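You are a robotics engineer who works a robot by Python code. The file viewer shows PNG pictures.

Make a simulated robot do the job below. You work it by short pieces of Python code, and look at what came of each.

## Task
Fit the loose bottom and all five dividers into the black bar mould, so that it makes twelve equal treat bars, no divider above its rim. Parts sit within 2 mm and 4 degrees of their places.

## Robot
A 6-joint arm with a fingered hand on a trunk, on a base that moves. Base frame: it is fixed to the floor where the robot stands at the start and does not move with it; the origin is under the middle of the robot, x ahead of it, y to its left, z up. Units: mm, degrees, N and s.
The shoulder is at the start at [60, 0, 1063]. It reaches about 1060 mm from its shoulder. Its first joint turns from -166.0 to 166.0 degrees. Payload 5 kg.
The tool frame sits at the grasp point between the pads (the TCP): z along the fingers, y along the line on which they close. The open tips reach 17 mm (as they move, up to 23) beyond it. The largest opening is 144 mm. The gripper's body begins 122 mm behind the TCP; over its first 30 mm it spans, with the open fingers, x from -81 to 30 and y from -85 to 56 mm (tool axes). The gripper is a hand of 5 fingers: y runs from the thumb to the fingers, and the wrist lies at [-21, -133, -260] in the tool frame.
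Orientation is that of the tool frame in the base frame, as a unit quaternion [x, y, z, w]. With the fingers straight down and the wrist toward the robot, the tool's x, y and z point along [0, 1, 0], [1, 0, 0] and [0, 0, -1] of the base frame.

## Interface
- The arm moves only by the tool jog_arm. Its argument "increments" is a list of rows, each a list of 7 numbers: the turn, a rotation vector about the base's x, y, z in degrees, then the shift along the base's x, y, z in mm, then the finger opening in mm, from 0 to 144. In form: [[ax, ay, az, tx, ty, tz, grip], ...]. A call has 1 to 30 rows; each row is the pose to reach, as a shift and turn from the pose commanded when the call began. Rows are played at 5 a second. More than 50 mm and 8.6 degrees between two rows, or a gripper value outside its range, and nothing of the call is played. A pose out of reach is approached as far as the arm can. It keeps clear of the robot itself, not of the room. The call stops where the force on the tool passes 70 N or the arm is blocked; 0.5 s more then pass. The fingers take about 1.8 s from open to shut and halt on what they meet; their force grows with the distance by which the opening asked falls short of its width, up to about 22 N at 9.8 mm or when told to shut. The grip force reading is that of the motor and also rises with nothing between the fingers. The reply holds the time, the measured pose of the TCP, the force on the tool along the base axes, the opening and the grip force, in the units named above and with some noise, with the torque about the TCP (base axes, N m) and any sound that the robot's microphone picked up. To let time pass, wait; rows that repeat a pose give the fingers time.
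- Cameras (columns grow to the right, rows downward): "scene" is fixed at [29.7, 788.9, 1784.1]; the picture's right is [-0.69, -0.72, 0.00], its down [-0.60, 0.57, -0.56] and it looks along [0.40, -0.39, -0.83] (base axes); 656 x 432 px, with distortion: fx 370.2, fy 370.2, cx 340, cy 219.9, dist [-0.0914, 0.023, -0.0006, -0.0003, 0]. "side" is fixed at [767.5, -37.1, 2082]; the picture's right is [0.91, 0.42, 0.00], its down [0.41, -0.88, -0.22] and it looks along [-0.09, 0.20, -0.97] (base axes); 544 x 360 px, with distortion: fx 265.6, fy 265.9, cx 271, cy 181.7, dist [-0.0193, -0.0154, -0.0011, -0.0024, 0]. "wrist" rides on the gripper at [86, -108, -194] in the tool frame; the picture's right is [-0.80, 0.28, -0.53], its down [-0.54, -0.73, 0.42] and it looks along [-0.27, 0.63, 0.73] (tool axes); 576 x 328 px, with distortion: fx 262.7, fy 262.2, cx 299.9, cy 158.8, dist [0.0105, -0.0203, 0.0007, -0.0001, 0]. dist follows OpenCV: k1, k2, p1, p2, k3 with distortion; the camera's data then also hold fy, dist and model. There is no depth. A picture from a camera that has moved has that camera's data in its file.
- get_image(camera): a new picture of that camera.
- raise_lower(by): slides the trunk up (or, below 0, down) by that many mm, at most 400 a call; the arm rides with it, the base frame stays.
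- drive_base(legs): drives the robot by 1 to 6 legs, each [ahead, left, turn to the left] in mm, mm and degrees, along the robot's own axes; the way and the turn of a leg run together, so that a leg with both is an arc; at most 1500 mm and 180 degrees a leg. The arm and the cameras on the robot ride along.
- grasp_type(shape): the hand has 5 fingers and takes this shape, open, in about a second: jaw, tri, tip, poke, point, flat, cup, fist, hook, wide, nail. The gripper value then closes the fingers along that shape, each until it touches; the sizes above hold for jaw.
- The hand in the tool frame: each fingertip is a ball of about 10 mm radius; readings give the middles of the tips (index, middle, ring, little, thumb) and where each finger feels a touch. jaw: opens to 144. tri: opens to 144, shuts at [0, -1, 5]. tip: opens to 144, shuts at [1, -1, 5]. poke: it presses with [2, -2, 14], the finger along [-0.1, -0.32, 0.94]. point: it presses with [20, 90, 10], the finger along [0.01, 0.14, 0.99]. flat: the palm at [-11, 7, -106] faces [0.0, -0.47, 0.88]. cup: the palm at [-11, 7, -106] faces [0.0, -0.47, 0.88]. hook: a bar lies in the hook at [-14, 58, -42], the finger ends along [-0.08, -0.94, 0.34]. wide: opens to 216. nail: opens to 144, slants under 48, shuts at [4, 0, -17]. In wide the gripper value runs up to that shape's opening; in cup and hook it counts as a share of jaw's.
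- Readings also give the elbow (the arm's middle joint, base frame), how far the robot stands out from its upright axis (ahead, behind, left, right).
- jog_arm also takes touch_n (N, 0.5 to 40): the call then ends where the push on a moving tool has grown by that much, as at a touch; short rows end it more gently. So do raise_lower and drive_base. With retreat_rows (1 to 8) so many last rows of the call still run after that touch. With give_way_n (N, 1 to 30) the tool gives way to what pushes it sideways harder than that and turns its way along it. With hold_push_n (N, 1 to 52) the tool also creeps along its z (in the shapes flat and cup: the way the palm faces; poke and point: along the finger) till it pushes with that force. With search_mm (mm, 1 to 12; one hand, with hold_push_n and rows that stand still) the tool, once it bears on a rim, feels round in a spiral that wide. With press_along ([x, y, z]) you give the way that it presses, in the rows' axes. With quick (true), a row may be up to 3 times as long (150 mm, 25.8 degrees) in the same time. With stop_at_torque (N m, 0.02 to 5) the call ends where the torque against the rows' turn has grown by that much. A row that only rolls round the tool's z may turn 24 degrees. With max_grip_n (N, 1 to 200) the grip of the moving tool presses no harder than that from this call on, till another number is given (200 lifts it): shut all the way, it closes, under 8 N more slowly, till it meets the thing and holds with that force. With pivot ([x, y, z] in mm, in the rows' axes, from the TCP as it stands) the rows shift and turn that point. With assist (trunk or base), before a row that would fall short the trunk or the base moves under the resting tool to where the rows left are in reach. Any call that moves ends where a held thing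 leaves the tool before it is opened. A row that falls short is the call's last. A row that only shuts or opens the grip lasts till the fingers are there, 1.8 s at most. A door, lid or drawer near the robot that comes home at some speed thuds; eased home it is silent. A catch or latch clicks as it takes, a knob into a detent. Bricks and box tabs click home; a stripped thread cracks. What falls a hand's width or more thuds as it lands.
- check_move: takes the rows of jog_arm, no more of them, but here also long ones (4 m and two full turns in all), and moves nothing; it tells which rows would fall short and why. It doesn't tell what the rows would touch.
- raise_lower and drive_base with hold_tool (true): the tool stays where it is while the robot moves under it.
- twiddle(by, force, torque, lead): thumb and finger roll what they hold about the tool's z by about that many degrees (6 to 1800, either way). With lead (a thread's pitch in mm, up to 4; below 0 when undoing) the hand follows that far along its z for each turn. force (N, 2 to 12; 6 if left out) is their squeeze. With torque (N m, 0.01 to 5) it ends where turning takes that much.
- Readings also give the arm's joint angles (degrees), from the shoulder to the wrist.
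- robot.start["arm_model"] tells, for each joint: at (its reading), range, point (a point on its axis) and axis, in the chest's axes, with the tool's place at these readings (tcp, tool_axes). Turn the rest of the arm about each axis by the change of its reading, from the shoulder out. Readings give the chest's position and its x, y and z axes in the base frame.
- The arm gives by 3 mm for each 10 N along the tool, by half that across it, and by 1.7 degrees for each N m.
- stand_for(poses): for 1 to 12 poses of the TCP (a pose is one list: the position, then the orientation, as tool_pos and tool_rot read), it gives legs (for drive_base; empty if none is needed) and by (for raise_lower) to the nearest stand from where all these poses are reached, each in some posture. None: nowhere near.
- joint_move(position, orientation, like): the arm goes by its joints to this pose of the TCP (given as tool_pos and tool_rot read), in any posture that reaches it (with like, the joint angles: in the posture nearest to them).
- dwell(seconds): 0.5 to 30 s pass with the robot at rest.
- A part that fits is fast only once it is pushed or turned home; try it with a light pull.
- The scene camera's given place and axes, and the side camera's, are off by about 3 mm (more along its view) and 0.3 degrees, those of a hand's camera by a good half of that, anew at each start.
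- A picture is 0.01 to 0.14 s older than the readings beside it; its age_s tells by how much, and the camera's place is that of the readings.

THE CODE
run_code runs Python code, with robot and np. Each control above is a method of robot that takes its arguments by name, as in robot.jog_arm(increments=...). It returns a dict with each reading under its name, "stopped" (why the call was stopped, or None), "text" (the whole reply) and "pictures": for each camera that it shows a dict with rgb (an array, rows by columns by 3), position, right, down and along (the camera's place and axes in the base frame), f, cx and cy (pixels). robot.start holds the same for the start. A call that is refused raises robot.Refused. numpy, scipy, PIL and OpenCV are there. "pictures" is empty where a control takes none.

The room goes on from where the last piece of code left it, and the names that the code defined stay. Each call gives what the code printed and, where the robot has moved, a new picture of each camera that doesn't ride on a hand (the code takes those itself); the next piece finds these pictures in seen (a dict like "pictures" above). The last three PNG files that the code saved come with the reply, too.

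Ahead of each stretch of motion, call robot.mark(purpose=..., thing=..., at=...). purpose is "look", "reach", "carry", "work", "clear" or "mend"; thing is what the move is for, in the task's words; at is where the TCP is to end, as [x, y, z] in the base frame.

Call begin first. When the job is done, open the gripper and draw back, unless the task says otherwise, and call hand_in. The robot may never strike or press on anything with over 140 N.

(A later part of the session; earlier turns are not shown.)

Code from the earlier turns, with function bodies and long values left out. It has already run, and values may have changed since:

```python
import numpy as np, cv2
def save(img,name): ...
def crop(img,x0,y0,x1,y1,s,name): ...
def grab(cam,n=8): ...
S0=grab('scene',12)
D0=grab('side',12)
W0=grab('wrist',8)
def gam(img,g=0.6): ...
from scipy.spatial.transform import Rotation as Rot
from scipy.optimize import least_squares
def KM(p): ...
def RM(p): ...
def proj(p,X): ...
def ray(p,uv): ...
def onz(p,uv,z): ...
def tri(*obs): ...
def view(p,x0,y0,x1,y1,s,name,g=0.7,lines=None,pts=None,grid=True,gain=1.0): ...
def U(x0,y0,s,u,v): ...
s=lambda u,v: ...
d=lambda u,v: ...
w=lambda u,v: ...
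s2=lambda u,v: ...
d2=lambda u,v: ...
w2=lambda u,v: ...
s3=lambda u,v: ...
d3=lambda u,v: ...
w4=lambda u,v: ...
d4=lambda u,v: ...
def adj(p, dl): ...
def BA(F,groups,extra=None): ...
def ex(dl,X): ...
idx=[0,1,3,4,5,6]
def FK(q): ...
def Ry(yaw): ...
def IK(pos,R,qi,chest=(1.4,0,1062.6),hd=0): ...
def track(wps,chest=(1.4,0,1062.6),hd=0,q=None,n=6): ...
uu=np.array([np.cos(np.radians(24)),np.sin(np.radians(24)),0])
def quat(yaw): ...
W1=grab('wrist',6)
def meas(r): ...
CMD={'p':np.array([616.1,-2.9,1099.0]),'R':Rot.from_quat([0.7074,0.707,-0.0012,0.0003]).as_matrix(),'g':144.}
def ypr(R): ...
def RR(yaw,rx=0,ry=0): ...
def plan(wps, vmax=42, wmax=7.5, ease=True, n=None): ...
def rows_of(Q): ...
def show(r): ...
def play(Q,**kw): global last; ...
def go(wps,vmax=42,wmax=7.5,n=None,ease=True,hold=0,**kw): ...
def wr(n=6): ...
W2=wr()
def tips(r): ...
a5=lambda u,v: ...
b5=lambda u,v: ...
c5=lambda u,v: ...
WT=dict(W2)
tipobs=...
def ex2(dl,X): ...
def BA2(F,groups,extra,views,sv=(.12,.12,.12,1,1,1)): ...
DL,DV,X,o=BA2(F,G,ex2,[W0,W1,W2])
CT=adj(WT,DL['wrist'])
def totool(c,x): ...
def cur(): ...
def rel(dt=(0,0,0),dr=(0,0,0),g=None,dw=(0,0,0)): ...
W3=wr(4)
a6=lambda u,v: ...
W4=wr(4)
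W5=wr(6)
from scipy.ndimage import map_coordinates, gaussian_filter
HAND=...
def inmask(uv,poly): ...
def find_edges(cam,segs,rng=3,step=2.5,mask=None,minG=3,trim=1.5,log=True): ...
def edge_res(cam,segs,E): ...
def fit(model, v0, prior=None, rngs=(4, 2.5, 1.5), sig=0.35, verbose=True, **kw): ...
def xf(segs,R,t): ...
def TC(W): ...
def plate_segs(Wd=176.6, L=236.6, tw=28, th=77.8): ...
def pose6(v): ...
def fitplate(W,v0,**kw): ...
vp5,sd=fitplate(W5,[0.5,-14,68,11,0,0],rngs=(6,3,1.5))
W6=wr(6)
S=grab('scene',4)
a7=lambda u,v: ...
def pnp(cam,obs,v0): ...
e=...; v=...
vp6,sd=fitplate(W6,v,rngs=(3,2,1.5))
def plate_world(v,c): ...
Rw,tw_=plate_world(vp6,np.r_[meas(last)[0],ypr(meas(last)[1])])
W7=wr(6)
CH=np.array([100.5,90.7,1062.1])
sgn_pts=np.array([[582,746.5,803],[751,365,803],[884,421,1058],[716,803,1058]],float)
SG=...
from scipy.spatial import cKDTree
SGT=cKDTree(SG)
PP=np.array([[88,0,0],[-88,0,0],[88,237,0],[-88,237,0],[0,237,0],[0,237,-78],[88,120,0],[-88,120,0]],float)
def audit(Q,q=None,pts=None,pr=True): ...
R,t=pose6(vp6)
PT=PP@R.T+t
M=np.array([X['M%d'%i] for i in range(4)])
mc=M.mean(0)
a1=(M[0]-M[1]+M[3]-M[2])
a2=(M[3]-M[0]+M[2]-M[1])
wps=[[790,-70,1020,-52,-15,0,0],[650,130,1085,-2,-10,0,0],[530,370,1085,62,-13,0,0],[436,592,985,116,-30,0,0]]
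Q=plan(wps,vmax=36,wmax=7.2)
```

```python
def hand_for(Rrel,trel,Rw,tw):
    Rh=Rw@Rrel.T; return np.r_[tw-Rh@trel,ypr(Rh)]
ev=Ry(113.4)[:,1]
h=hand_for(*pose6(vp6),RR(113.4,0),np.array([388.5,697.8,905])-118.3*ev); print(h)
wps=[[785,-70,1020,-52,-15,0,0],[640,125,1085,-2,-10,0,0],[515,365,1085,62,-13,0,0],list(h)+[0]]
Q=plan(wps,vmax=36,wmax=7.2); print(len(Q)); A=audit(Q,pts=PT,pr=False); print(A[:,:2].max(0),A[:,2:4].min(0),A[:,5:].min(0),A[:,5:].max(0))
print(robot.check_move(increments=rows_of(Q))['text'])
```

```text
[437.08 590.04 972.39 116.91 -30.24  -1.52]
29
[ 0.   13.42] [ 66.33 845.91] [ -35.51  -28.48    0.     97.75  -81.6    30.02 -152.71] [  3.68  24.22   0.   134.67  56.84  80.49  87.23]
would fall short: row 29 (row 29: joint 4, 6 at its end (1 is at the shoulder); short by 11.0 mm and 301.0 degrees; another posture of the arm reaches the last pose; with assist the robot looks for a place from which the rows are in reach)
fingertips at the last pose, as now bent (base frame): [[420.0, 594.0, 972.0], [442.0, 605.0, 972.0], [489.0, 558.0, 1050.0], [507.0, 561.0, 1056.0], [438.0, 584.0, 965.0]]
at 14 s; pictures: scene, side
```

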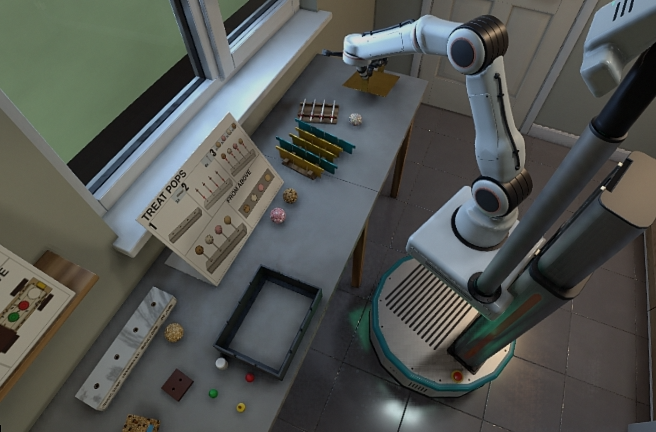

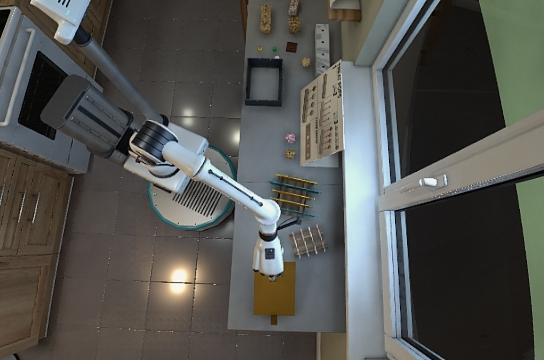

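```python
print(np.array(rows_of(Q))[-3:])
def rows_of(Q):
    rows=[];prev=np.zeros(3)
    for v in Q:
        rv=Rot.from_matrix(RR(*v[3:6])@CMD['R'].T).as_rotvec(degrees=True); n=np.linalg.norm(rv)
        if n>90:
            alt=rv/n*(n-360)
            if np.linalg.norm(alt-prev)<np.linalg.norm(rv-prev): rv=alt
        prev=rv
        rows.append([float(x) for x in np.r_[rv,v[:3]-CMD['p'],np.clip(v[6],0,144)]])
    return rows
print(np.array(rows_of(Q))[-3:])
print(robot.check_move(increments=rows_of(Q))['text'])
Rs=np.array(rows_of(Q)); print(np.linalg.norm(np.diff(Rs[:,:3],axis=0),axis=1).max())
```

```text
[[   5.07  -16.33  172.46 -381.46  677.84   31.52    0.  ]
 [   6.93  -19.4   176.58 -386.88  697.01   17.65    0.  ]
 [  -7.98   20.97 -178.6  -389.49  706.62   10.69    0.  ]]
[[   5.07  -16.33  172.46 -381.46  677.84   31.52    0.  ]
 [   6.93  -19.4   176.58 -386.88  697.01   17.65    0.  ]
 [   7.98  -20.97  178.6  -389.49  706.62   10.69    0.  ]]
every row is in reach
fingertips at the last pose, as now bent (base frame): [[420.0, 594.0, 972.0], [442.0, 605.0, 972.0], [489.0, 558.0, 1050.0], [507.0, 561.0, 1056.0], [438.0, 584.0, 965.0]]
7.671734876086365
at 14 s; pictures: scene, side
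```

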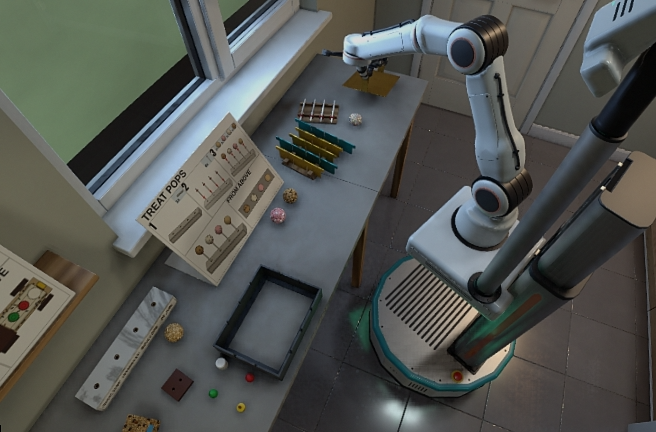

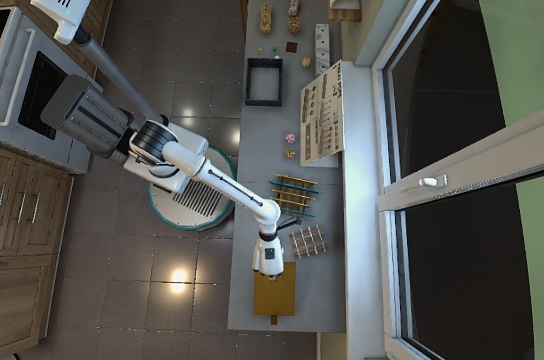

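```python
robot.mark(purpose='carry',thing='loose bottom',at=[437,590,875])
play(Q)
W8=wr(6); S1=grab('scene',8); S1['cam']='scene'; D1=grab('side',8); D1['cam']='side'
view(W8,120,70,380,328,4,'a.png',g=.7)
view(S1,190,230,380,400,6,'b.png',g=.6)
```

```text
t 20.7 stop None pos [436.5 589.9 971. ] ypr [117.51 -30.03  -1.62] F [-0.3, 0.9, -2.1] T [-0.09, -0.18, -0.02] gap 0.0 gf 21.9
    ['fingertips: [[14.4, 9.8, 6.3], [-14.2, -2.0, 1.0], [-35.7, -6.2, -93.6], [-51.6, -7.9, -100.5], [2.0, -5.1, 1.9]]', 'touch: [[9.8, 9.2, -2.7], -, -, -, [1.3, -2.3, 5.4]]', 'joint angles: [-35.5, 21.1, 0.0, 111.1, 55.4, 80.5, -152.7]', "joints allow a turn about the tool's z of: [80.0, -30.0]", 'trunk travel left (down, up): [-472.0, 118.0]']
at 21 s; pictures: scene, side, a.png, b.png
```

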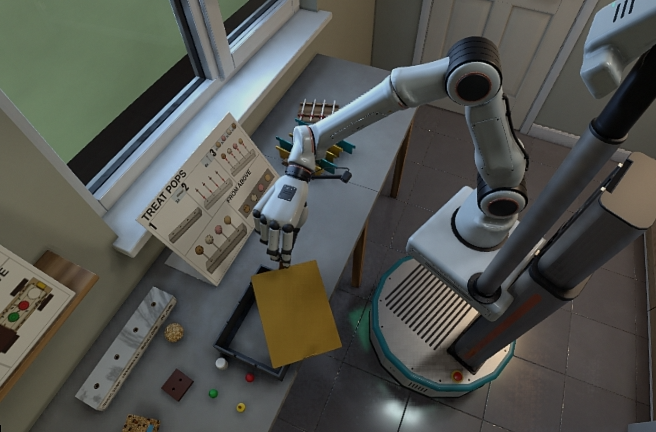

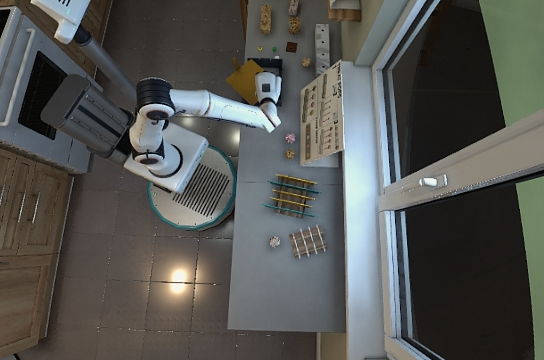

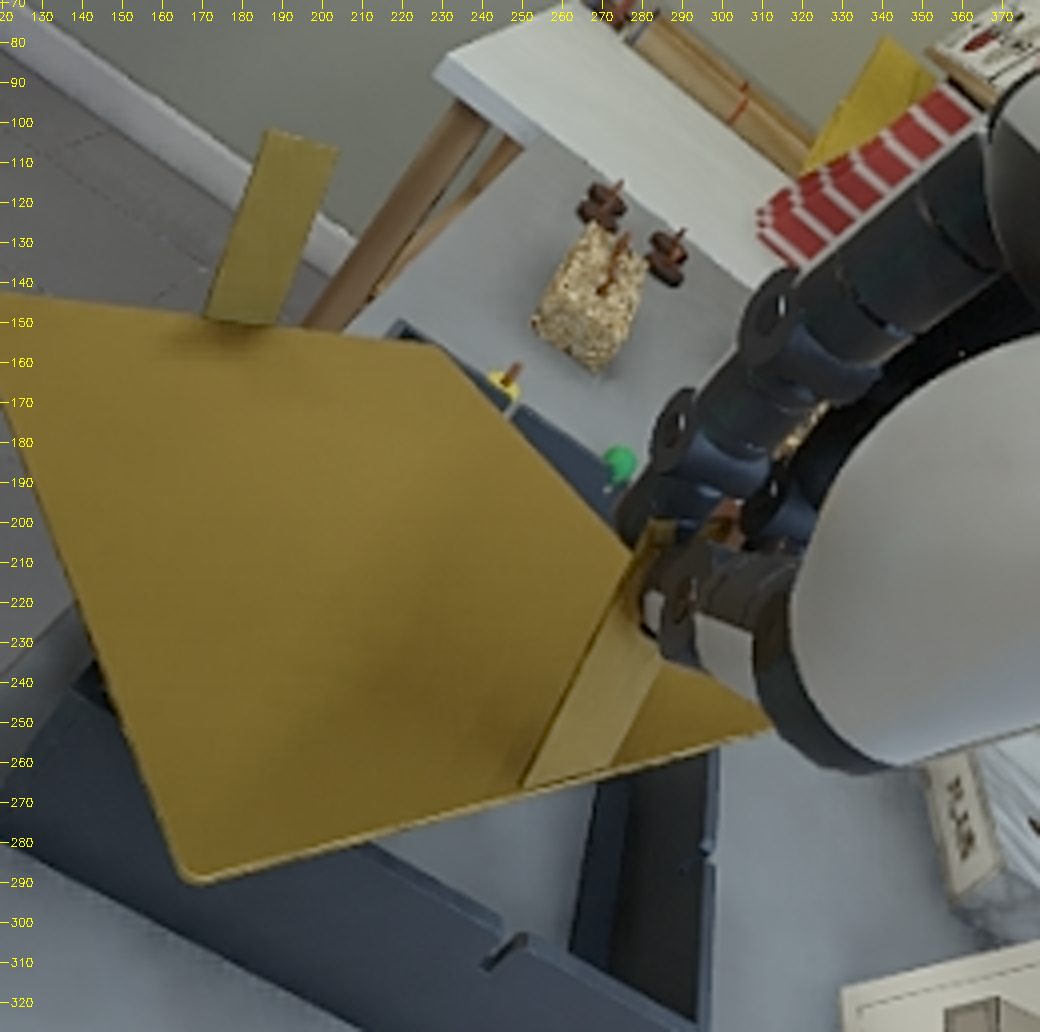

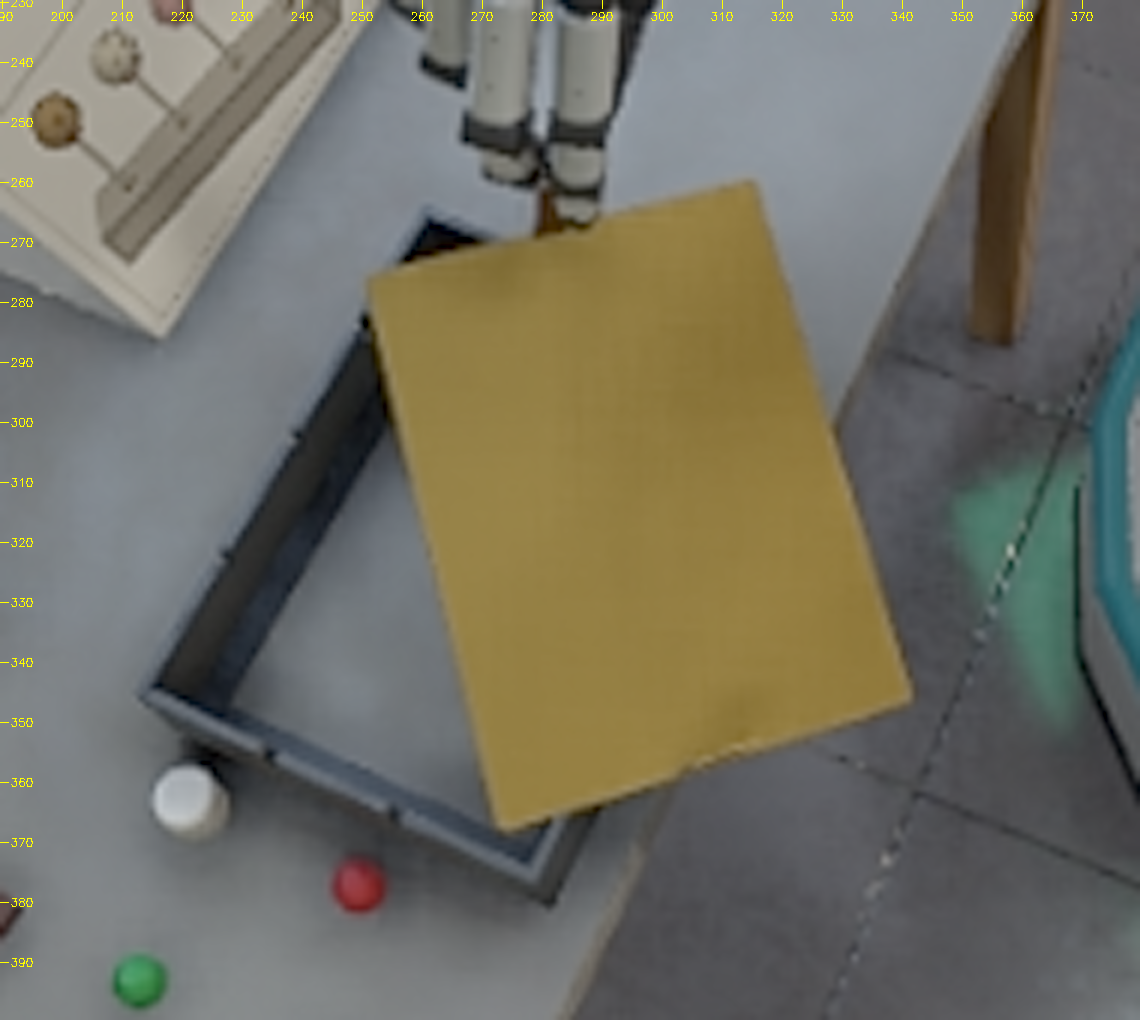

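```python
a8=lambda u,v:U(120,70,4,u,v)
v,e=pnp(CT,[((88.3,0,0),a8(190,882)),((-88.3,236.6,0),a8(440,347)),((14,236.6,-77.8),a8(270,129)),((-14,236.6,-77.8),a8(340,147)),((14,236.6,0),a8(204,318)),((14,0,0),a8(523,787))],[0,-30,60,30,0,-30]); print(v,e)
def plate_segs2(Wd=176.6,L=236.6,tw=27,th=76.5):
    s_=plate_segs(Wd,L,tw,th); h=Wd/2
    s_[7]=((-h,0,0),(-h,L,0),s_[7][2]); s_[1]=((h,0,1.5),(-h,0,1.5),s_[1][2]); return s_
vp8,sd=fit(lambda v:[(TC(W8),xf(plate_segs2(),*pose6(v)),[HAND])],v,rngs=(3,2,1.5)); print(vp8,sd)
mcur=lambda:np.r_[meas(last)[0],ypr(meas(last)[1])]
Rw,tw_=plate_world(vp8,mcur()); print(ypr(Rw),tw_,tw_+Rw@[0,236.6,0])
R,t=pose6(vp8); print('tips in plate frame',(np.array(last['fingertips'])[[0,1,4]]-t)@R)
print('touch',(np.array([[9.8,9.2,-2.7],[1.3,-2.3,5.4]])-t)@R)
print(hand_for(R,t,RR(113.4,0),np.array([388.5,697.8,905])-118.3*ev))
view(TC(W8),100,90,340,310,4,'a.png',lines=[s_[:2] for s_ in xf(plate_segs2(),*pose6(vp8))])
view(W8,255,170,335,260,12,'b.png',g=.55)
Sa=adj(S1,DL['scene'])
view(Sa,190,230,380,400,6,'c.png',g=.6,lines=[s_[:2] for s_ in xf(plate_segs2(),Rw,tw_)])
```

```text
[ -8.16 -34.76  56.31  38.84   0.27 -39.75] [ 0.34 -0.73  0.47 -0.07 -0.85 -0.46  0.23 -0.26  0.08  0.62 -0.3   1.04]
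  n 240 med|r| 0.22 0:61/0.07 1:53/0.08 2:23/0.10 3:14/0.03 4:19/-0.19 5:18/-0.51 6:6/-0.97 7:28/0.05 8:18/-0.14
[ -5.15 -36.65  48.31  39.71   0.27 -39.23] [0.08 0.08 0.41 0.06 0.05 0.04]
[153.56  14.03  -6.97] [445.97 586.27 910.99] [240.45 688.49 853.58]
tips in plate frame [[ -2.24  12.83 -64.31]
 [-16.62 -13.58 -55.32]
 [ -2.33  -5.35 -56.27]]
touch [[ -3.49   4.53 -69.97]
 [ -5.29  -2.13 -55.05]]
[443.28 587.41 965.33  67.5  -35.94  14.93]
at 21 s; pictures: a.png, b.png, c.png
```

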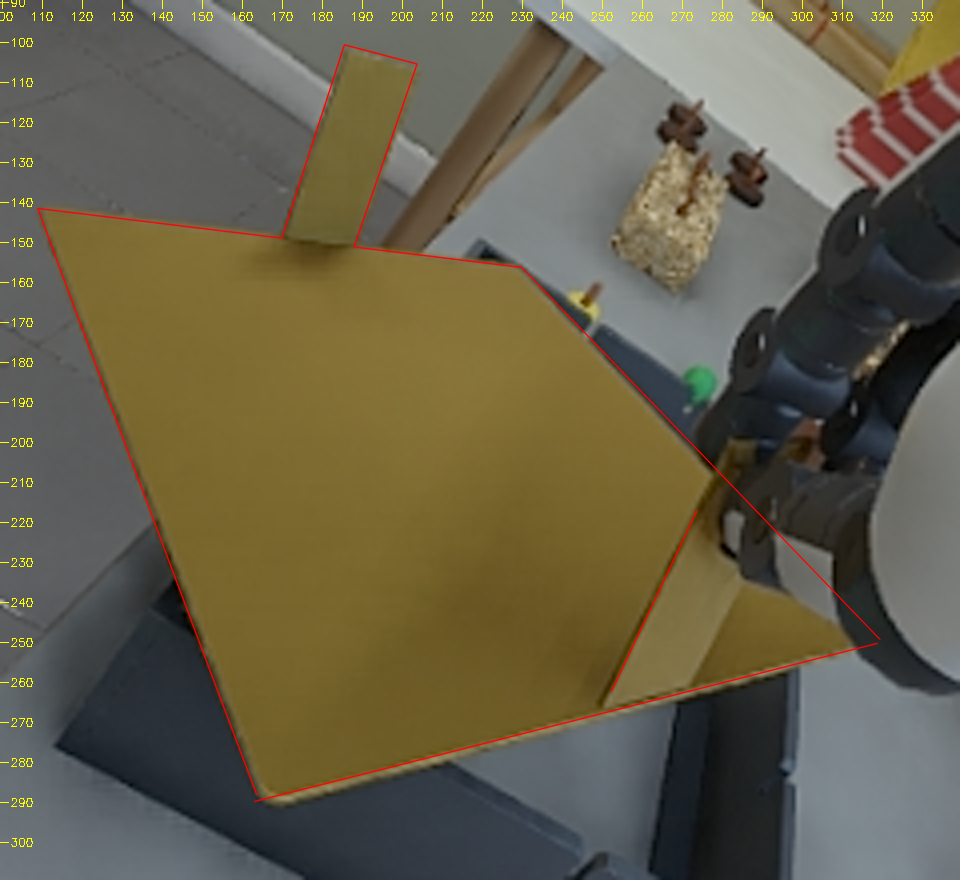

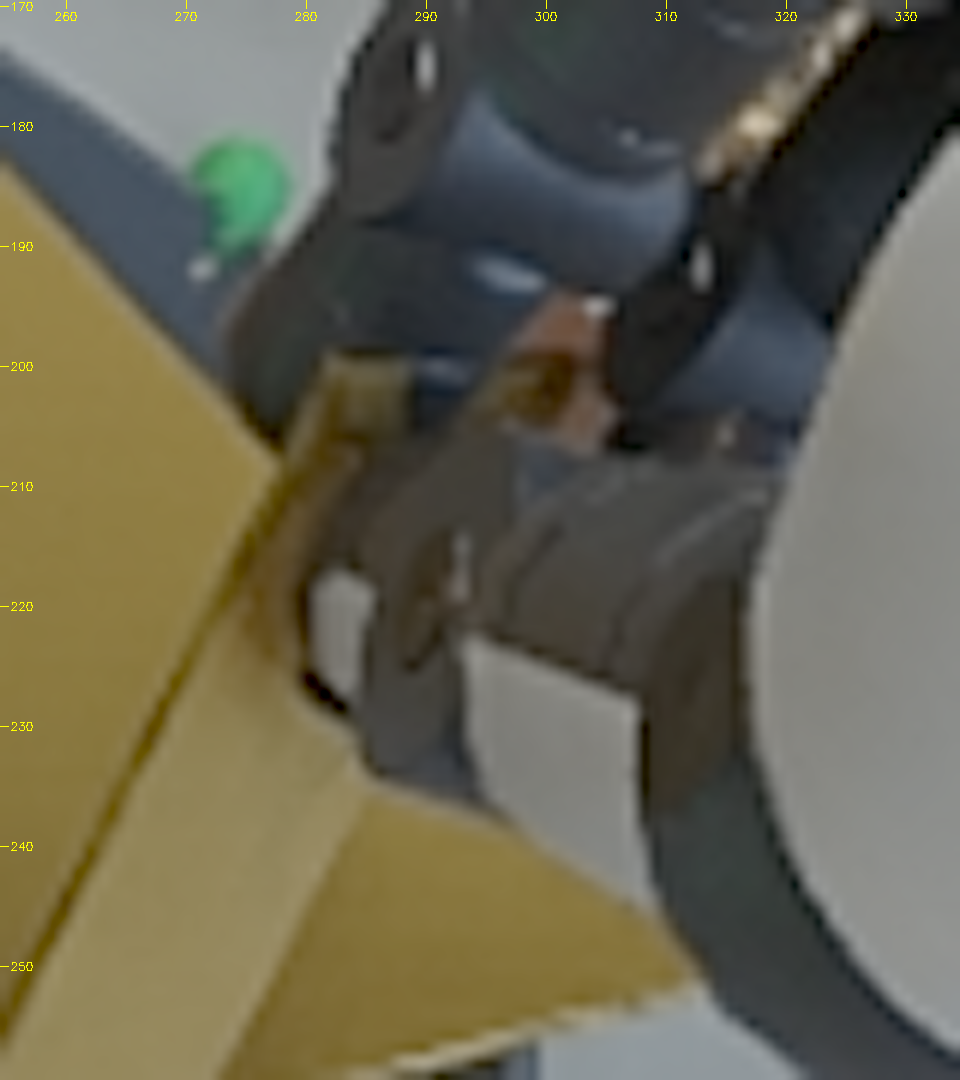

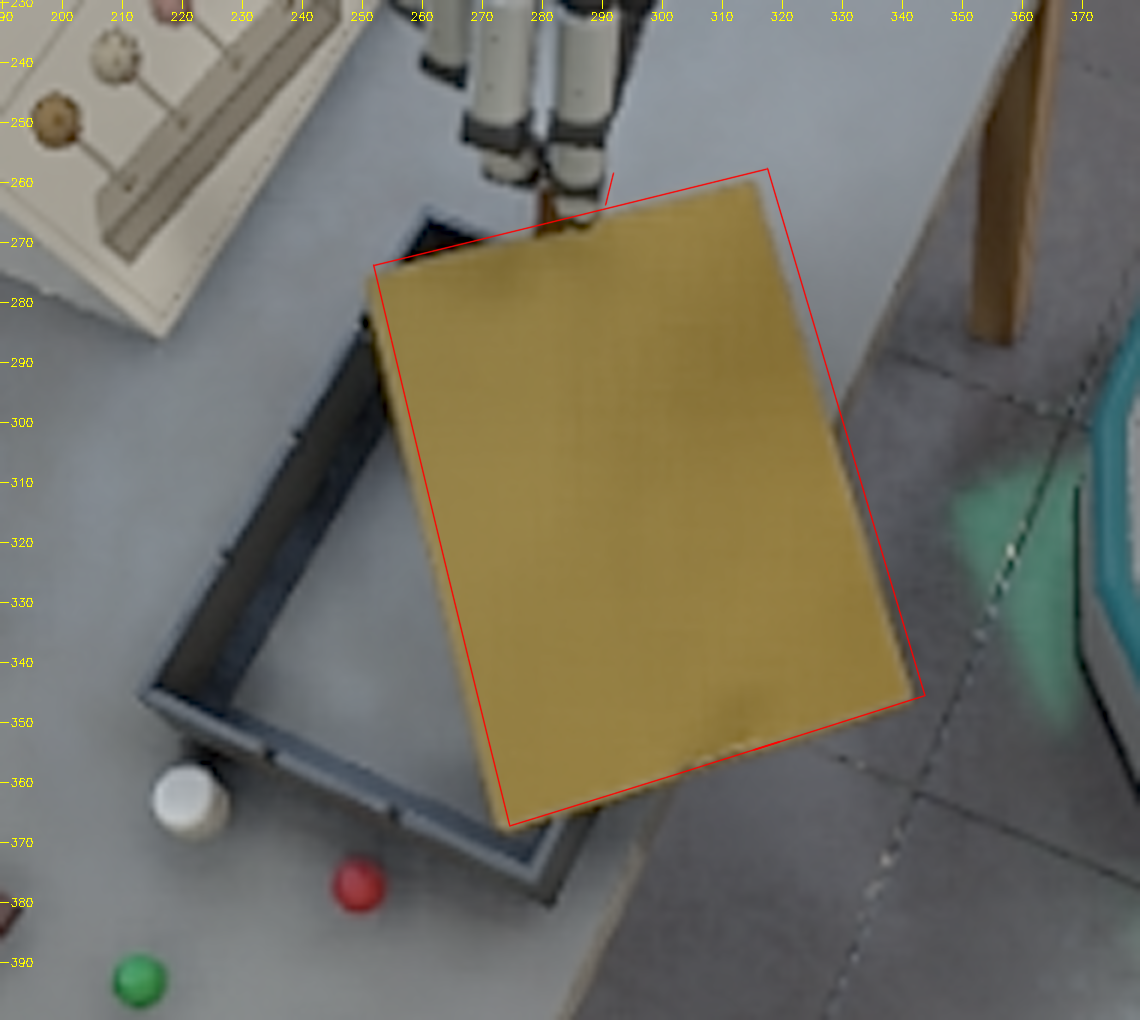

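```python
view(W8,100,220,320,328,5,'a.png',g=.5)
dif=np.abs(S1['avg']*S0['avg'][330:400,190:250].mean()/S1['avg'][330:400,190:250].mean()-S0['avg'])
crop(np.clip(dif*4,0,255).astype(np.uint8),190,230,380,400,5,'b.png')
view(W8,0,0,576,328,2,'c.png',g=.8,grid=False)
```

```text
at 21 s; pictures: a.png, b.png, c.png
```

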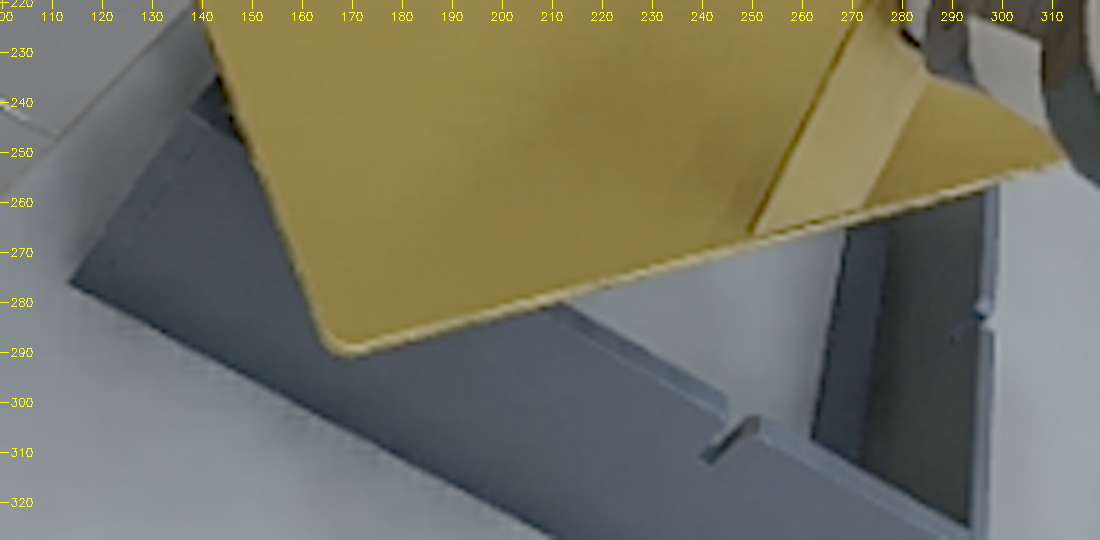

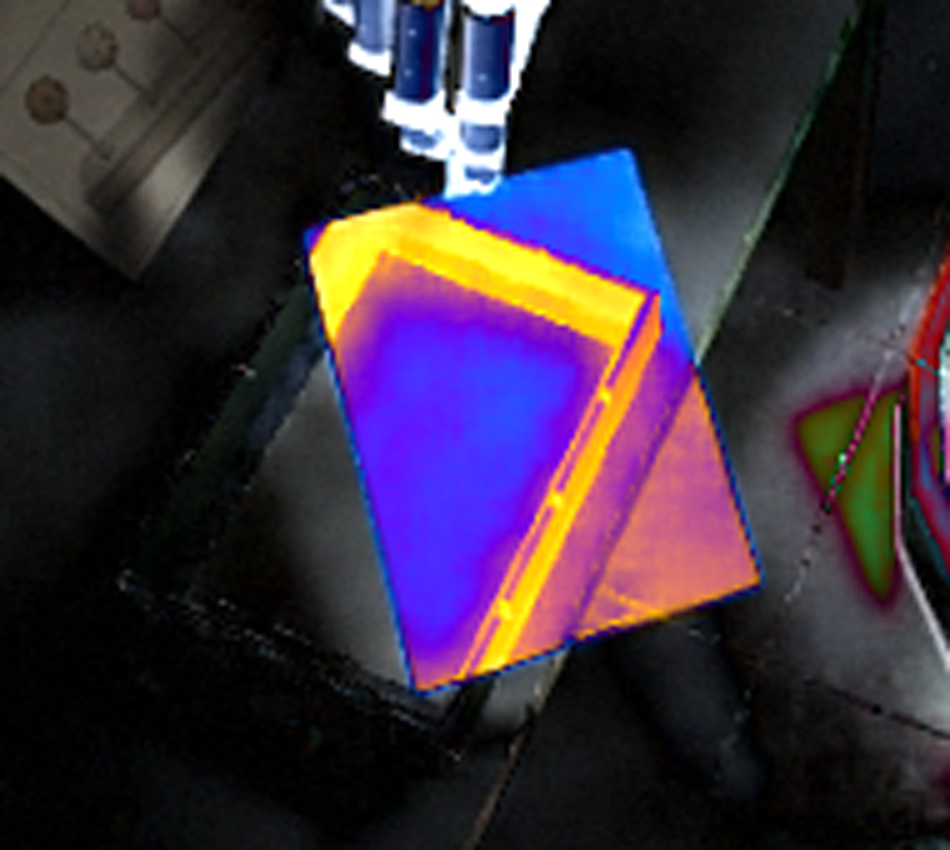

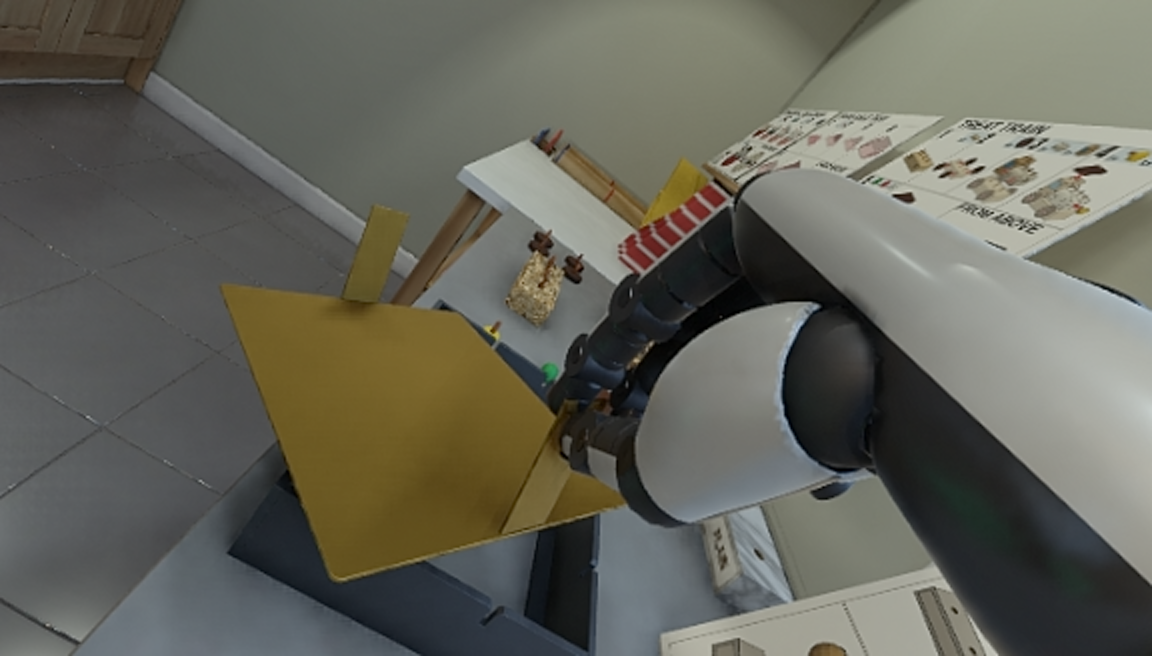

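```python
# ---- general box-edge models (object frames are tool-like: z down) ----
def box_edges(lo,hi,tag,skip=()):
    lo=np.array(lo,float);hi=np.array(hi,float);E=[]
    for ax in range(3):
        a,b=[k for k in range(3) if k!=ax]
        for sa in(0,1):
            for sb in(0,1):
                A=lo.copy();A[a]=(lo,hi)[sa][a];A[b]=(lo,hi)[sb][b];B=A.copy();B[ax]=hi[ax]
                n1=np.zeros(3);n1[a]=2*sa-1;n2=np.zeros(3);n2[b]=2*sb-1
                nm='xyz'[a]+'-+'[sa]+'xyz'[b]+'-+'[sb]
                if nm not in skip: E.append((A,B,n1,n2,tag+':'+nm))
    return E
def plate_model(Wd,L,tw,th,t=2.,ins=0.):
    bx=[((-Wd/2,0,0),(Wd/2,L,t)),((-tw/2,ins,-th),(tw/2,ins+t,0)),((-tw/2,L-t-ins,-th),(tw/2,L-ins,0))]
    E=[]
    for A,B,n1,n2,nm in box_edges(*bx[0],'p'):
        d_=B-A;l=np.linalg.norm(d_)
        if l>10: E.append((A+d_/l*5,B-d_/l*5,n1,n2,nm))
    E+=box_edges(*bx[1],'tA',('x-z+','x+z+','y-z+','y+z+'))+box_edges(*bx[2],'tB',('x-z+','x+z+','y-z+','y+z+'))
    return bx,E
def mould_model(Wo,Lo,H,wt,lw=14.,lt=2.,nx=29.7,ny=59.5,gap=6):
    # origin: rim centre; x across, y along, z down
    a,b=Wo/2,Lo/2; ai,bi=a-wt,b-wt
    bx=[((ai,-b,0),(a,b,H)),((-a,-b,0),(-ai,b,H)),((-a,bi,0),(a,b,H)),((-a,-b,0),(a,-bi,H)),
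        ((ai-lw,-bi,H-lt),(ai,bi,H)),((-ai,-bi,H-lt),(-ai+lw,bi,H)),((-ai,bi-lw,H-lt),(ai,bi,H)),((-ai,-bi,H-lt),(ai,-bi+lw,H))]
    E=[];v=lambda *x:np.array(x,float);up=v(0,0,-1)
    def runs(l,cs):
        e=[-l]+[x for c in cs for x in(c-gap,c+gap)]+[l]; return list(zip(e[::2],e[1::2]))
    for sg in(1,-1):
        sn='-+'[sg>0]
        for y0,y1 in runs(bi-1,[-ny,0,ny]):
            E.append((v(sg*a,y0,0),v(sg*a,y1,0),v(sg,0,0),up,'ox'+sn)); E.append((v(sg*ai,y0,0),v(sg*ai,y1,0),v(-sg,0,0),up,'ix'+sn))
        for x0,x1 in runs(ai-1,[-nx,nx]):
            E.append((v(x0,sg*b,0),v(x1,sg*b,0),v(0,sg,0),up,'oy'+sn)); E.append((v(x0,sg*bi,0),v(x1,sg*bi,0),v(0,-sg,0),up,'iy'+sn))
        E.append((v(sg*a,-b,H),v(sg*a,b,H),v(sg,0,0),-up,'bx'+sn)); E.append((v(-a,sg*b,H),v(a,sg*b,H),v(0,sg,0),-up,'by'+sn))
        E.append((v(sg*(ai-lw),-bi+lw,H-lt),v(sg*(ai-lw),bi-lw,H-lt),v(-sg,0,0),up,'lx'+sn)); E.append((v(-ai+lw,sg*(bi-lw),H-lt),v(ai-lw,sg*(bi-lw),H-lt),v(0,-sg,0),up,'ly'+sn))
        for s2_ in(1,-1): E.append((v(sg*a,s2_*b,0),v(sg*a,s2_*b,H),v(sg,0,0),v(0,s2_,0),'v'+sn+'-+'[s2_>0]))
    return bx,E
def occluded(C,Pts,objs):
    occ=np.zeros(len(Pts),bool)
    for (bx,E),R,t in objs:
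        c=R.T@(C-t); p=(Pts-t)@R; d_=p-c; d_[np.abs(d_)<1e-9]=1e-9
        for lo,hi in bx:
            t0=(np.array(lo)+.05-c)/d_; t1=(np.array(hi)-.05-c)/d_
            tn=np.minimum(t0,t1).max(1); tf=np.maximum(t0,t1).min(1)
            occ|=(tn<tf)&(tn<1)&(tf>0)
    return occ
def samples(cam,objs,mask,step=2.,crease=3.0,use=None):
    C=np.array(cam['position'],float); S_=[];Pw=[];Tg=[];Sil=[]
    for oi,((bx,E),R,t) in enumerate(objs):
        c=R.T@(C-t)
        for ei,(A,B,n1,n2,nm) in enumerate(E):
            f1,f2=(c-A)@n1>0,(c-A)@n2>0
            if not(f1 or f2): continue
            Aw,Bw=R@A+t,R@B+t
            if min((Aw-C)@cam['along'],(Bw-C)@cam['along'])<30: continue
            ua,ub=proj(cam,[Aw,Bw]);Lp=np.linalg.norm(ub-ua)
            if Lp<3.5 or Lp>1500: continue
            n=max(int((Lp-3)/step),1)
            for tt in (1.5+(np.arange(n)+.5)/n*(Lp-3))/Lp: S_.append((oi,ei,tt));Pw.append(Aw+(Bw-Aw)*tt);Tg.append(Bw-Aw);Sil.append(f1!=f2)
    if not S_: return [],None,None,None
    Pw=np.array(Pw);Tg=np.array(Tg);Sil=np.array(Sil); uv=proj(cam,Pw); tg=proj(cam,Pw+Tg*1e-3)-uv; tg/=np.linalg.norm(tg,axis=1)[:,None]
    H,Wd=cam['avg'].shape[:2]; cc=(Pw-C)@RM(cam).T
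    ok=~occluded(C,Pw,objs)&(uv[:,0]>4)&(uv[:,0]<Wd-5)&(uv[:,1]>4)&(uv[:,1]<H-5)&(np.hypot(cc[:,0],cc[:,1])<1.5*cc[:,2])
    for m in mask or []: ok&=np.array([not inmask(u,m) for u in uv])
    ii=np.where(ok)[0]
    if len(ii)==0: return [],None,None,None
    tr=cKDTree(uv[ii]); keep=[]
    for k,i in enumerate(ii):
        nb=[ii[j] for j in tr.query_ball_point(uv[i],crease) if S_[ii[j]][:2]!=S_[i][:2]]
        if Sil[i]: good=not any(Sil[j] and (S_[j][0]!=S_[i][0] or np.linalg.norm(uv[j]-uv[i])<2.2) for j in nb)
        else: good=len(nb)==0
        nm=objs[S_[i][0]][0][1][S_[i][1]][4]
        if good and (use is None or use(S_[i][0],nm,Sil[i],uv[i])): keep.append(i)
    return [S_[i] for i in keep],uv[keep],tg[keep],Sil[keep]
def detect(cam,objs,mask,rng,minG=4,**kw):
    S_,uv,tg,sil=samples(cam,objs,mask,**kw)
    if not len(S_): return None
    img=cam['avg']; nr=np.stack([-tg[:,1],tg[:,0]],1); o_=np.arange(-rng-1.5,rng+1.51,.25); pr=0
    for k in(-.8,0,.8):
        pts=uv[:,None]+o_[None,:,None]*nr[:,None]+k*tg[:,None]
        pr=pr+np.stack([map_coordinates(img[...,c],[pts[...,1],pts[...,0]],order=1,mode='nearest') for c in range(3)],-1)/3
    g=pr[:,4:]-pr[:,:-4]; og=o_[2:-2]; m=np.linalg.norm(g,axis=2)/1.73; out=[]
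    for i in range(len(S_)):
        m2=m[i]*np.exp(-.5*(og/(rng*1.0))**2); j=np.argmax(m2)
        while 0<j<len(og)-1 and max(m[i,j-1],m[i,j+1])>m[i,j]: j=j-1 if m[i,j-1]>m[i,j+1] else j+1
        if m[i,j]<minG or j<3 or j>len(og)-4: continue
        mm=g[i]@(g[i,j]/np.linalg.norm(g[i,j]))/1.73
        lo,hi=max(j-4,0),min(j+5,len(og)); ww=np.clip(mm[lo:hi]-.4*mm[j],0,None); off=(ww*og[lo:hi]).sum()/ww.sum()
        out.append((*S_[i],*(uv[i]+off*nr[i]),*nr[i],sil[i],m[i,j]))
    return np.array(out) if out else None
def eres(cam,objs,E):
    if E is None: return np.zeros(0)
    Pw=np.zeros((len(E),3))
    for oi,((bx,Ed),R,t) in enumerate(objs):
        k=E[:,0]==oi
        if k.any():
            A=np.array([e[0] for e in Ed]);B=np.array([e[1] for e in Ed]);ei=E[k,1].astype(int)
            Pw[k]=(A[ei]+(B[ei]-A[ei])*E[k,2:3])@R.T+t
    return ((proj(cam,Pw)-E[:,3:5])*E[:,5:7]).sum(1)
class PV:
    def __init__(s): s.n={};s.v=[];s.mu=[];s.sg=[]
    def add(s,name,val,sig=1e3,mu=None):
        val=np.atleast_1d(np.array(val,float)); s.n[name]=slice(len(s.v),len(s.v)+len(val)); s.v+=list(val)
        s.mu+=list(val if mu is None else np.broadcast_to(mu,val.shape)); s.sg+=list(np.broadcast_to(sig,val.shape))
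    def d(s,v): return {k:np.array(v[sl]) for k,sl in s.n.items()}
def gfit(pv,views,rngs=(3,2,1.5),extra=None,sig=.6,verbose=True):
    # views(d) -> list of (cam,objs,mask,kw)
    v=np.array(pv.v);mu=np.array(pv.mu);sg=np.array(pv.sg)
    for rg in rngs:
        Es=[detect(c,ob,m,rg,**kw) for c,ob,m,kw in views(pv.d(v))]
        def f(x):
            d_=pv.d(x); r=np.concatenate([eres(c,ob,E) for (c,ob,m,kw),E in zip(views(d_),Es)])
            k=.3*max(rg/1.5,1); r=np.sign(r)*k*np.sqrt(np.log1p((r/k)**2))/sig
            return np.r_[r,(x-mu)/sg,extra(d_) if extra else []]
        o=least_squares(f,v,x_scale='jac',max_nfev=25,xtol=1e-6,ftol=1e-5); v=o.x
    sd=pv.d(np.sqrt(np.diag(np.linalg.pinv(o.jac.T@o.jac)))); d_=pv.d(v)
    if verbose:
        for (c,ob,m,kw),E in zip(views(d_),Es):
            if E is None: print('  none'); continue
            r=eres(c,ob,E); nm=np.array(['%d%s'%(e[0],ob[int(e[0])][0][1][int(e[1])][4]) for e in E])
            print('  n',len(E),'med %.2f'%np.median(np.abs(r)),' '.join('%s(%d)%.2f'%(k,(nm==k).sum(),np.median(r[nm==k])) for k in np.unique(nm) if (nm==k).sum()>2) if verbose>1 else '')
    return d_,sd,Es
def overlay(cam,objs,mask,x0,y0,x1,y1,s_,name,g=.6,**kw):
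    c=view(cam,x0,y0,x1,y1,s_,None,g=g); S_,uv,tg,sil=samples(cam,objs,mask,crease=0.01,**kw)
    for a,u in zip(S_,uv):
        q=(u-[x0,y0]+.5)*s_-.5; cv2.circle(c,tuple(np.round(q*16).astype(int)),16,[(255,0,0),(0,255,255),(0,255,0),(255,0,255),(255,255,0),(255,128,0),(128,128,255)][a[0]%7],-1,cv2.LINE_AA,4)
    if name: save(c,name)
    return c
def wpose(v): return RR(*v[3:6]),np.array(v[:3])
def flat(v): return Ry(v[3]),np.array(v[:3])
for W in(W3,W4,W5,W6,W8): W['cam']='wrist'
HAND2=np.array([[576,328],[576,120],[400,78],[372,84],[360,96],[318,132],[304,138],[296,158],[284,166],[276,178],[272,198],[288,232],[305,250],[320,268],[345,270],[420,235],[450,290],[480,328]],np.float32)
OPEN2=np.array([[576,328],[576,120],[400,78],[372,84],[360,96],[318,118],[306,136],[290,152],[287,170],[276,182],[279,200],[300,212],[318,212],[314,226],[282,216],[268,235],[274,272],[320,290],[345,294],[420,235],[450,290],[480,328]],np.float32)
pv=PV()
pv.add('scene',DL['scene'],[.3,.3,.3,3,3,5],0); pv.add('side',DL['side'],[.3,.3,.3,3,3,5],0); pv.add('wrist',DL['wrist'],[.17,.17,.17,1.7,1.7,2.5],0)
VS=[.1,.1,.1,1.2,1.2,1.2]
for k in['W0','W1','W2','W3','W8']: pv.add(k,np.zeros(6),VS)
pv.add('pd',[176,236,27.5,77.5],5); pv.add('md',[185.6,246.8,56,4.5,14,2.5],[5,5,5,2,5,.7]); pv.add('zt',800.3,5)
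pv.add('p0',[826.5,-112.6,-63.4],10); pv.add('m',[388.5,697.8,113.4],10)
pv.add('p8',np.r_[tw_-[0,0,4],ypr(Rw)],20); pv.add('p6',vp6,20); pv.add('p5',vp5,20)
def views(d_):
    zt=d_['zt'][0]; pm=plate_model(*d_['pd']); mm=mould_model(*d_['md'])
    P0=(pm,Ry(d_['p0'][2]),np.r_[d_['p0'][:2],zt+2]); M_=(mm,Ry(d_['m'][2]),np.r_[d_['m'][:2],zt+d_['md'][2]]); P8=(pm,*wpose(d_['p8']))
    wc=lambda W,k:adj(W,d_['wrist']+d_[k]); 
    def tc(W): c=adj(WT,d_['wrist']); c['avg']=W['avg']; return c
    rect=lambda x0,y0,x1,y1:np.array([[x0,y0],[x1,y0],[x1,y1],[x0,y1]],np.float32)
    return [(adj(S0,d_['scene']),[P0,M_],None,{}),(adj(D0,d_['side']),[P0,M_],None,{}),
      (wc(W0,'W0'),[P0],[rect(298,128,576,328),rect(320,0,576,328)],{}),(wc(W1,'W1'),[P0],[rect(313,0,576,328)],{}),
      (wc(W2,'W2'),[P0],[OPEN2],{}),(wc(W3,'W3'),[P0],[OPEN2],{}),
      (tc(W5),[(pm,*pose6(d_['p5']))],[HAND],{}),(tc(W6),[(pm,*pose6(d_['p6']))],[HAND],{}),
      (wc(W8,'W8'),[P8,M_],[HAND2,rect(265,190,300,240)],{}),(adj(S1,d_['scene']),[P8,M_],[rect(258,200,298,270)],{}),(adj(D1,d_['side']),[P8,M_],[rect(253,68,290,130)],{})]
def extra(d_):
    c=adj(WT,d_['wrist']); return np.concatenate([(proj(c,x)[0]-uv)/0.8 for x,uv in tipobs])
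import time; t0=time.time()
D_,SD,Es=gfit(pv,views,rngs=(4,2.5,1.5),extra=extra,verbose=2); print(time.time()-t0)
for k in D_: print(k,D_[k],SD[k])
V=views(D_)
overlay(*V[8][:3],100,90,340,328,4,'a.png'); overlay(*V[0][:3],208,258,330,388,8,'b.png',g=.5)
```

```text
n 261 med 0.10 0p:x+z-(16)0.14 0p:x-z+(16)0.01 0p:y+z-(14)-0.10 0p:y-z+(18)-0.03 0tA:x+y-(6)0.15 0tA:x-y+(5)0.12 0tB:x+y-(6)0.02 0tB:x-y+(6)0.12 1ix+(6)0.12 1iy+(20)0.11 1lx+(7)0.74 1lx-(37)-0.06 1ly+(27)0.00 1ly-(23)0.01 1ox-(30)0.12 1oy-(22)-0.04
  n 147 med 0.17 0p:x+z-(24)-0.01 0p:x-z-(24)0.01 0p:y+z-(13)-0.16 0p:y-z+(15)0.20 1iy-(11)0.56 1lx+(13)-0.69 1lx-(6)0.13 1ly+(12)0.09 1ox+(9)-0.67 1ox-(9)0.08 1oy+(8)-0.12
  n 76 med 0.13 0p:x+z-(21)0.02 0p:x-z+(7)0.13 0p:y-z+(27)0.10 0tA:x+y-(9)0.18 0tA:x-y+(9)0.07 0tA:y+z-(3)0.37
  n 68 med 0.13 0p:x+z-(9)0.10 0p:x-z+(5)0.45 0p:y-z+(32)-0.00 0tA:x+y-(9)0.12 0tA:x-y+(9)0.03 0tA:y+z-(4)0.36
  n 195 med 0.09 0p:x+z-(65)-0.01 0p:y+z-(20)-0.14 0p:y-z+(47)0.06 0tA:x+y+(14)-0.12 0tA:x-y-(6)-0.29 0tA:y+z-(6)0.11 0tB:x+y+(16)0.02 0tB:x-y-(15)0.08 0tB:y+z-(6)0.09
  n 207 med 0.07 0p:x+z-(69)0.02 0p:y+z-(23)-0.00 0p:y-z+(42)0.00 0tA:x+y+(18)-0.12 0tA:y+z-(10)-0.01 0tB:x+y+(19)0.06 0tB:x-y-(18)0.07 0tB:y+z-(7)0.02
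  n 230 med 0.08 0p:x+z-(61)-0.01 0p:y+z-(23)0.04 0p:y-z+(76)0.03 0tA:x+y+(17)-0.29 0tA:x-y-(8)-0.11 0tB:x+y+(19)-0.04 0tB:x-y-(17)0.05 0tB:y+z-(7)-0.06
  n 237 med 0.07 0p:x+z-(46)0.01 0p:x-z-(8)-0.05 0p:y+z-(21)0.05 0p:y-z+(81)0.00 0tA:x+y+(24)0.28 0tA:x-y-(15)-0.20 0tB:x+y+(18)-0.04 0tB:x-y-(18)0.06 0tB:y+z-(6)-0.40
  n 369 med 0.17 0p:x+z+(69)0.02 0p:x-z-(24)0.12 0p:y+z-(41)-0.07 0p:y-z+(58)-1.26 0tA:x+y+(16)0.07 0tA:x-y-(11)-1.71 0tB:x+y+(23)-0.08 0tB:x-y-(21)0.16 0tB:y+z-(7)0.41 1iy-(33)0.01 1lx-(17)1.85 1ox-(26)-0.23 1oy+(21)0.09
  n 216 med 0.10 0p:x+z-(42)-0.05 0p:x-z-(44)-0.04 0p:y+z-(21)0.07 0p:y-z-(13)0.25 1iy+(23)-0.10 1lx-(24)-0.02 1ly+(25)-0.04 1ox-(23)0.21
  n 52 med 0.10 0p:x+z+(16)0.10 0p:x-z-(5)-0.03 0p:y+z-(8)-0.09 0tB:x+y+(4)-0.26 0tB:x-y-(3)-0.04 1ly+(6)-0.06 1oy+(7)-0.18
9.195692539215088
scene [-0.45 -0.01  0.38  0.83 -3.83 -0.65] [0.09 0.11 0.12 2.28 2.13 2.63]
side [-0.11  0.24  0.02  1.52  0.67  4.01] [0.1  0.12 0.09 2.67 2.56 2.32]
wrist [-0.09 -0.07  0.1  -0.19  1.37  1.72] [0.1  0.09 0.1  0.55 0.58 1.06]
W0 [ 0.04  0.02  0.02  0.2  -0.63 -0.2 ] [0.08 0.08 0.1  0.94 0.96 1.14]
W1 [-0.04 -0.03  0.01 -0.35  0.39 -0.22] [0.08 0.08 0.1  0.92 0.94 1.15]
W2 [-0.03 -0.02 -0.03  0.72 -0.73  0.77] [0.08 0.08 0.08 0.83 0.8  0.82]
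W3 [ 0.01 -0.02 -0.02 -0.32 -0.21 -0.81] [0.08 0.08 0.08 0.83 0.78 0.82]
W8 [ 0.04  0.    0.06 -1.17  0.12  1.07] [0.09 0.09 0.09 0.98 1.03 1.05]
pd [176.76 236.    27.09  74.3 ] [0.49 0.69 0.14 0.33]
md [185.5  239.91  57.98   0.52  14.24   2.41] [0.99 1.13 1.23 0.68 0.32 0.65]
zt [801.46] [1.4]
p0 [ 825.81 -112.64  -63.55] [0.82 0.94 0.13]
m [389.83 698.15 113.08] [1.25 1.51 0.14]
p8 [448.69 592.89 908.57 154.5   13.51  -5.64] [1.09 1.31 1.31 0.14 0.14 0.16]
p6 [  3.08 -31.62  59.37  30.27   0.79   3.12] [0.54 0.71 1.25 0.11 0.14 0.12]
p5 [  1.49 -13.86  67.41  11.58   0.26   0.82] [0.54 0.76 1.42 0.16 0.19 0.12]
at 21 s; pictures: a.png, b.png
```

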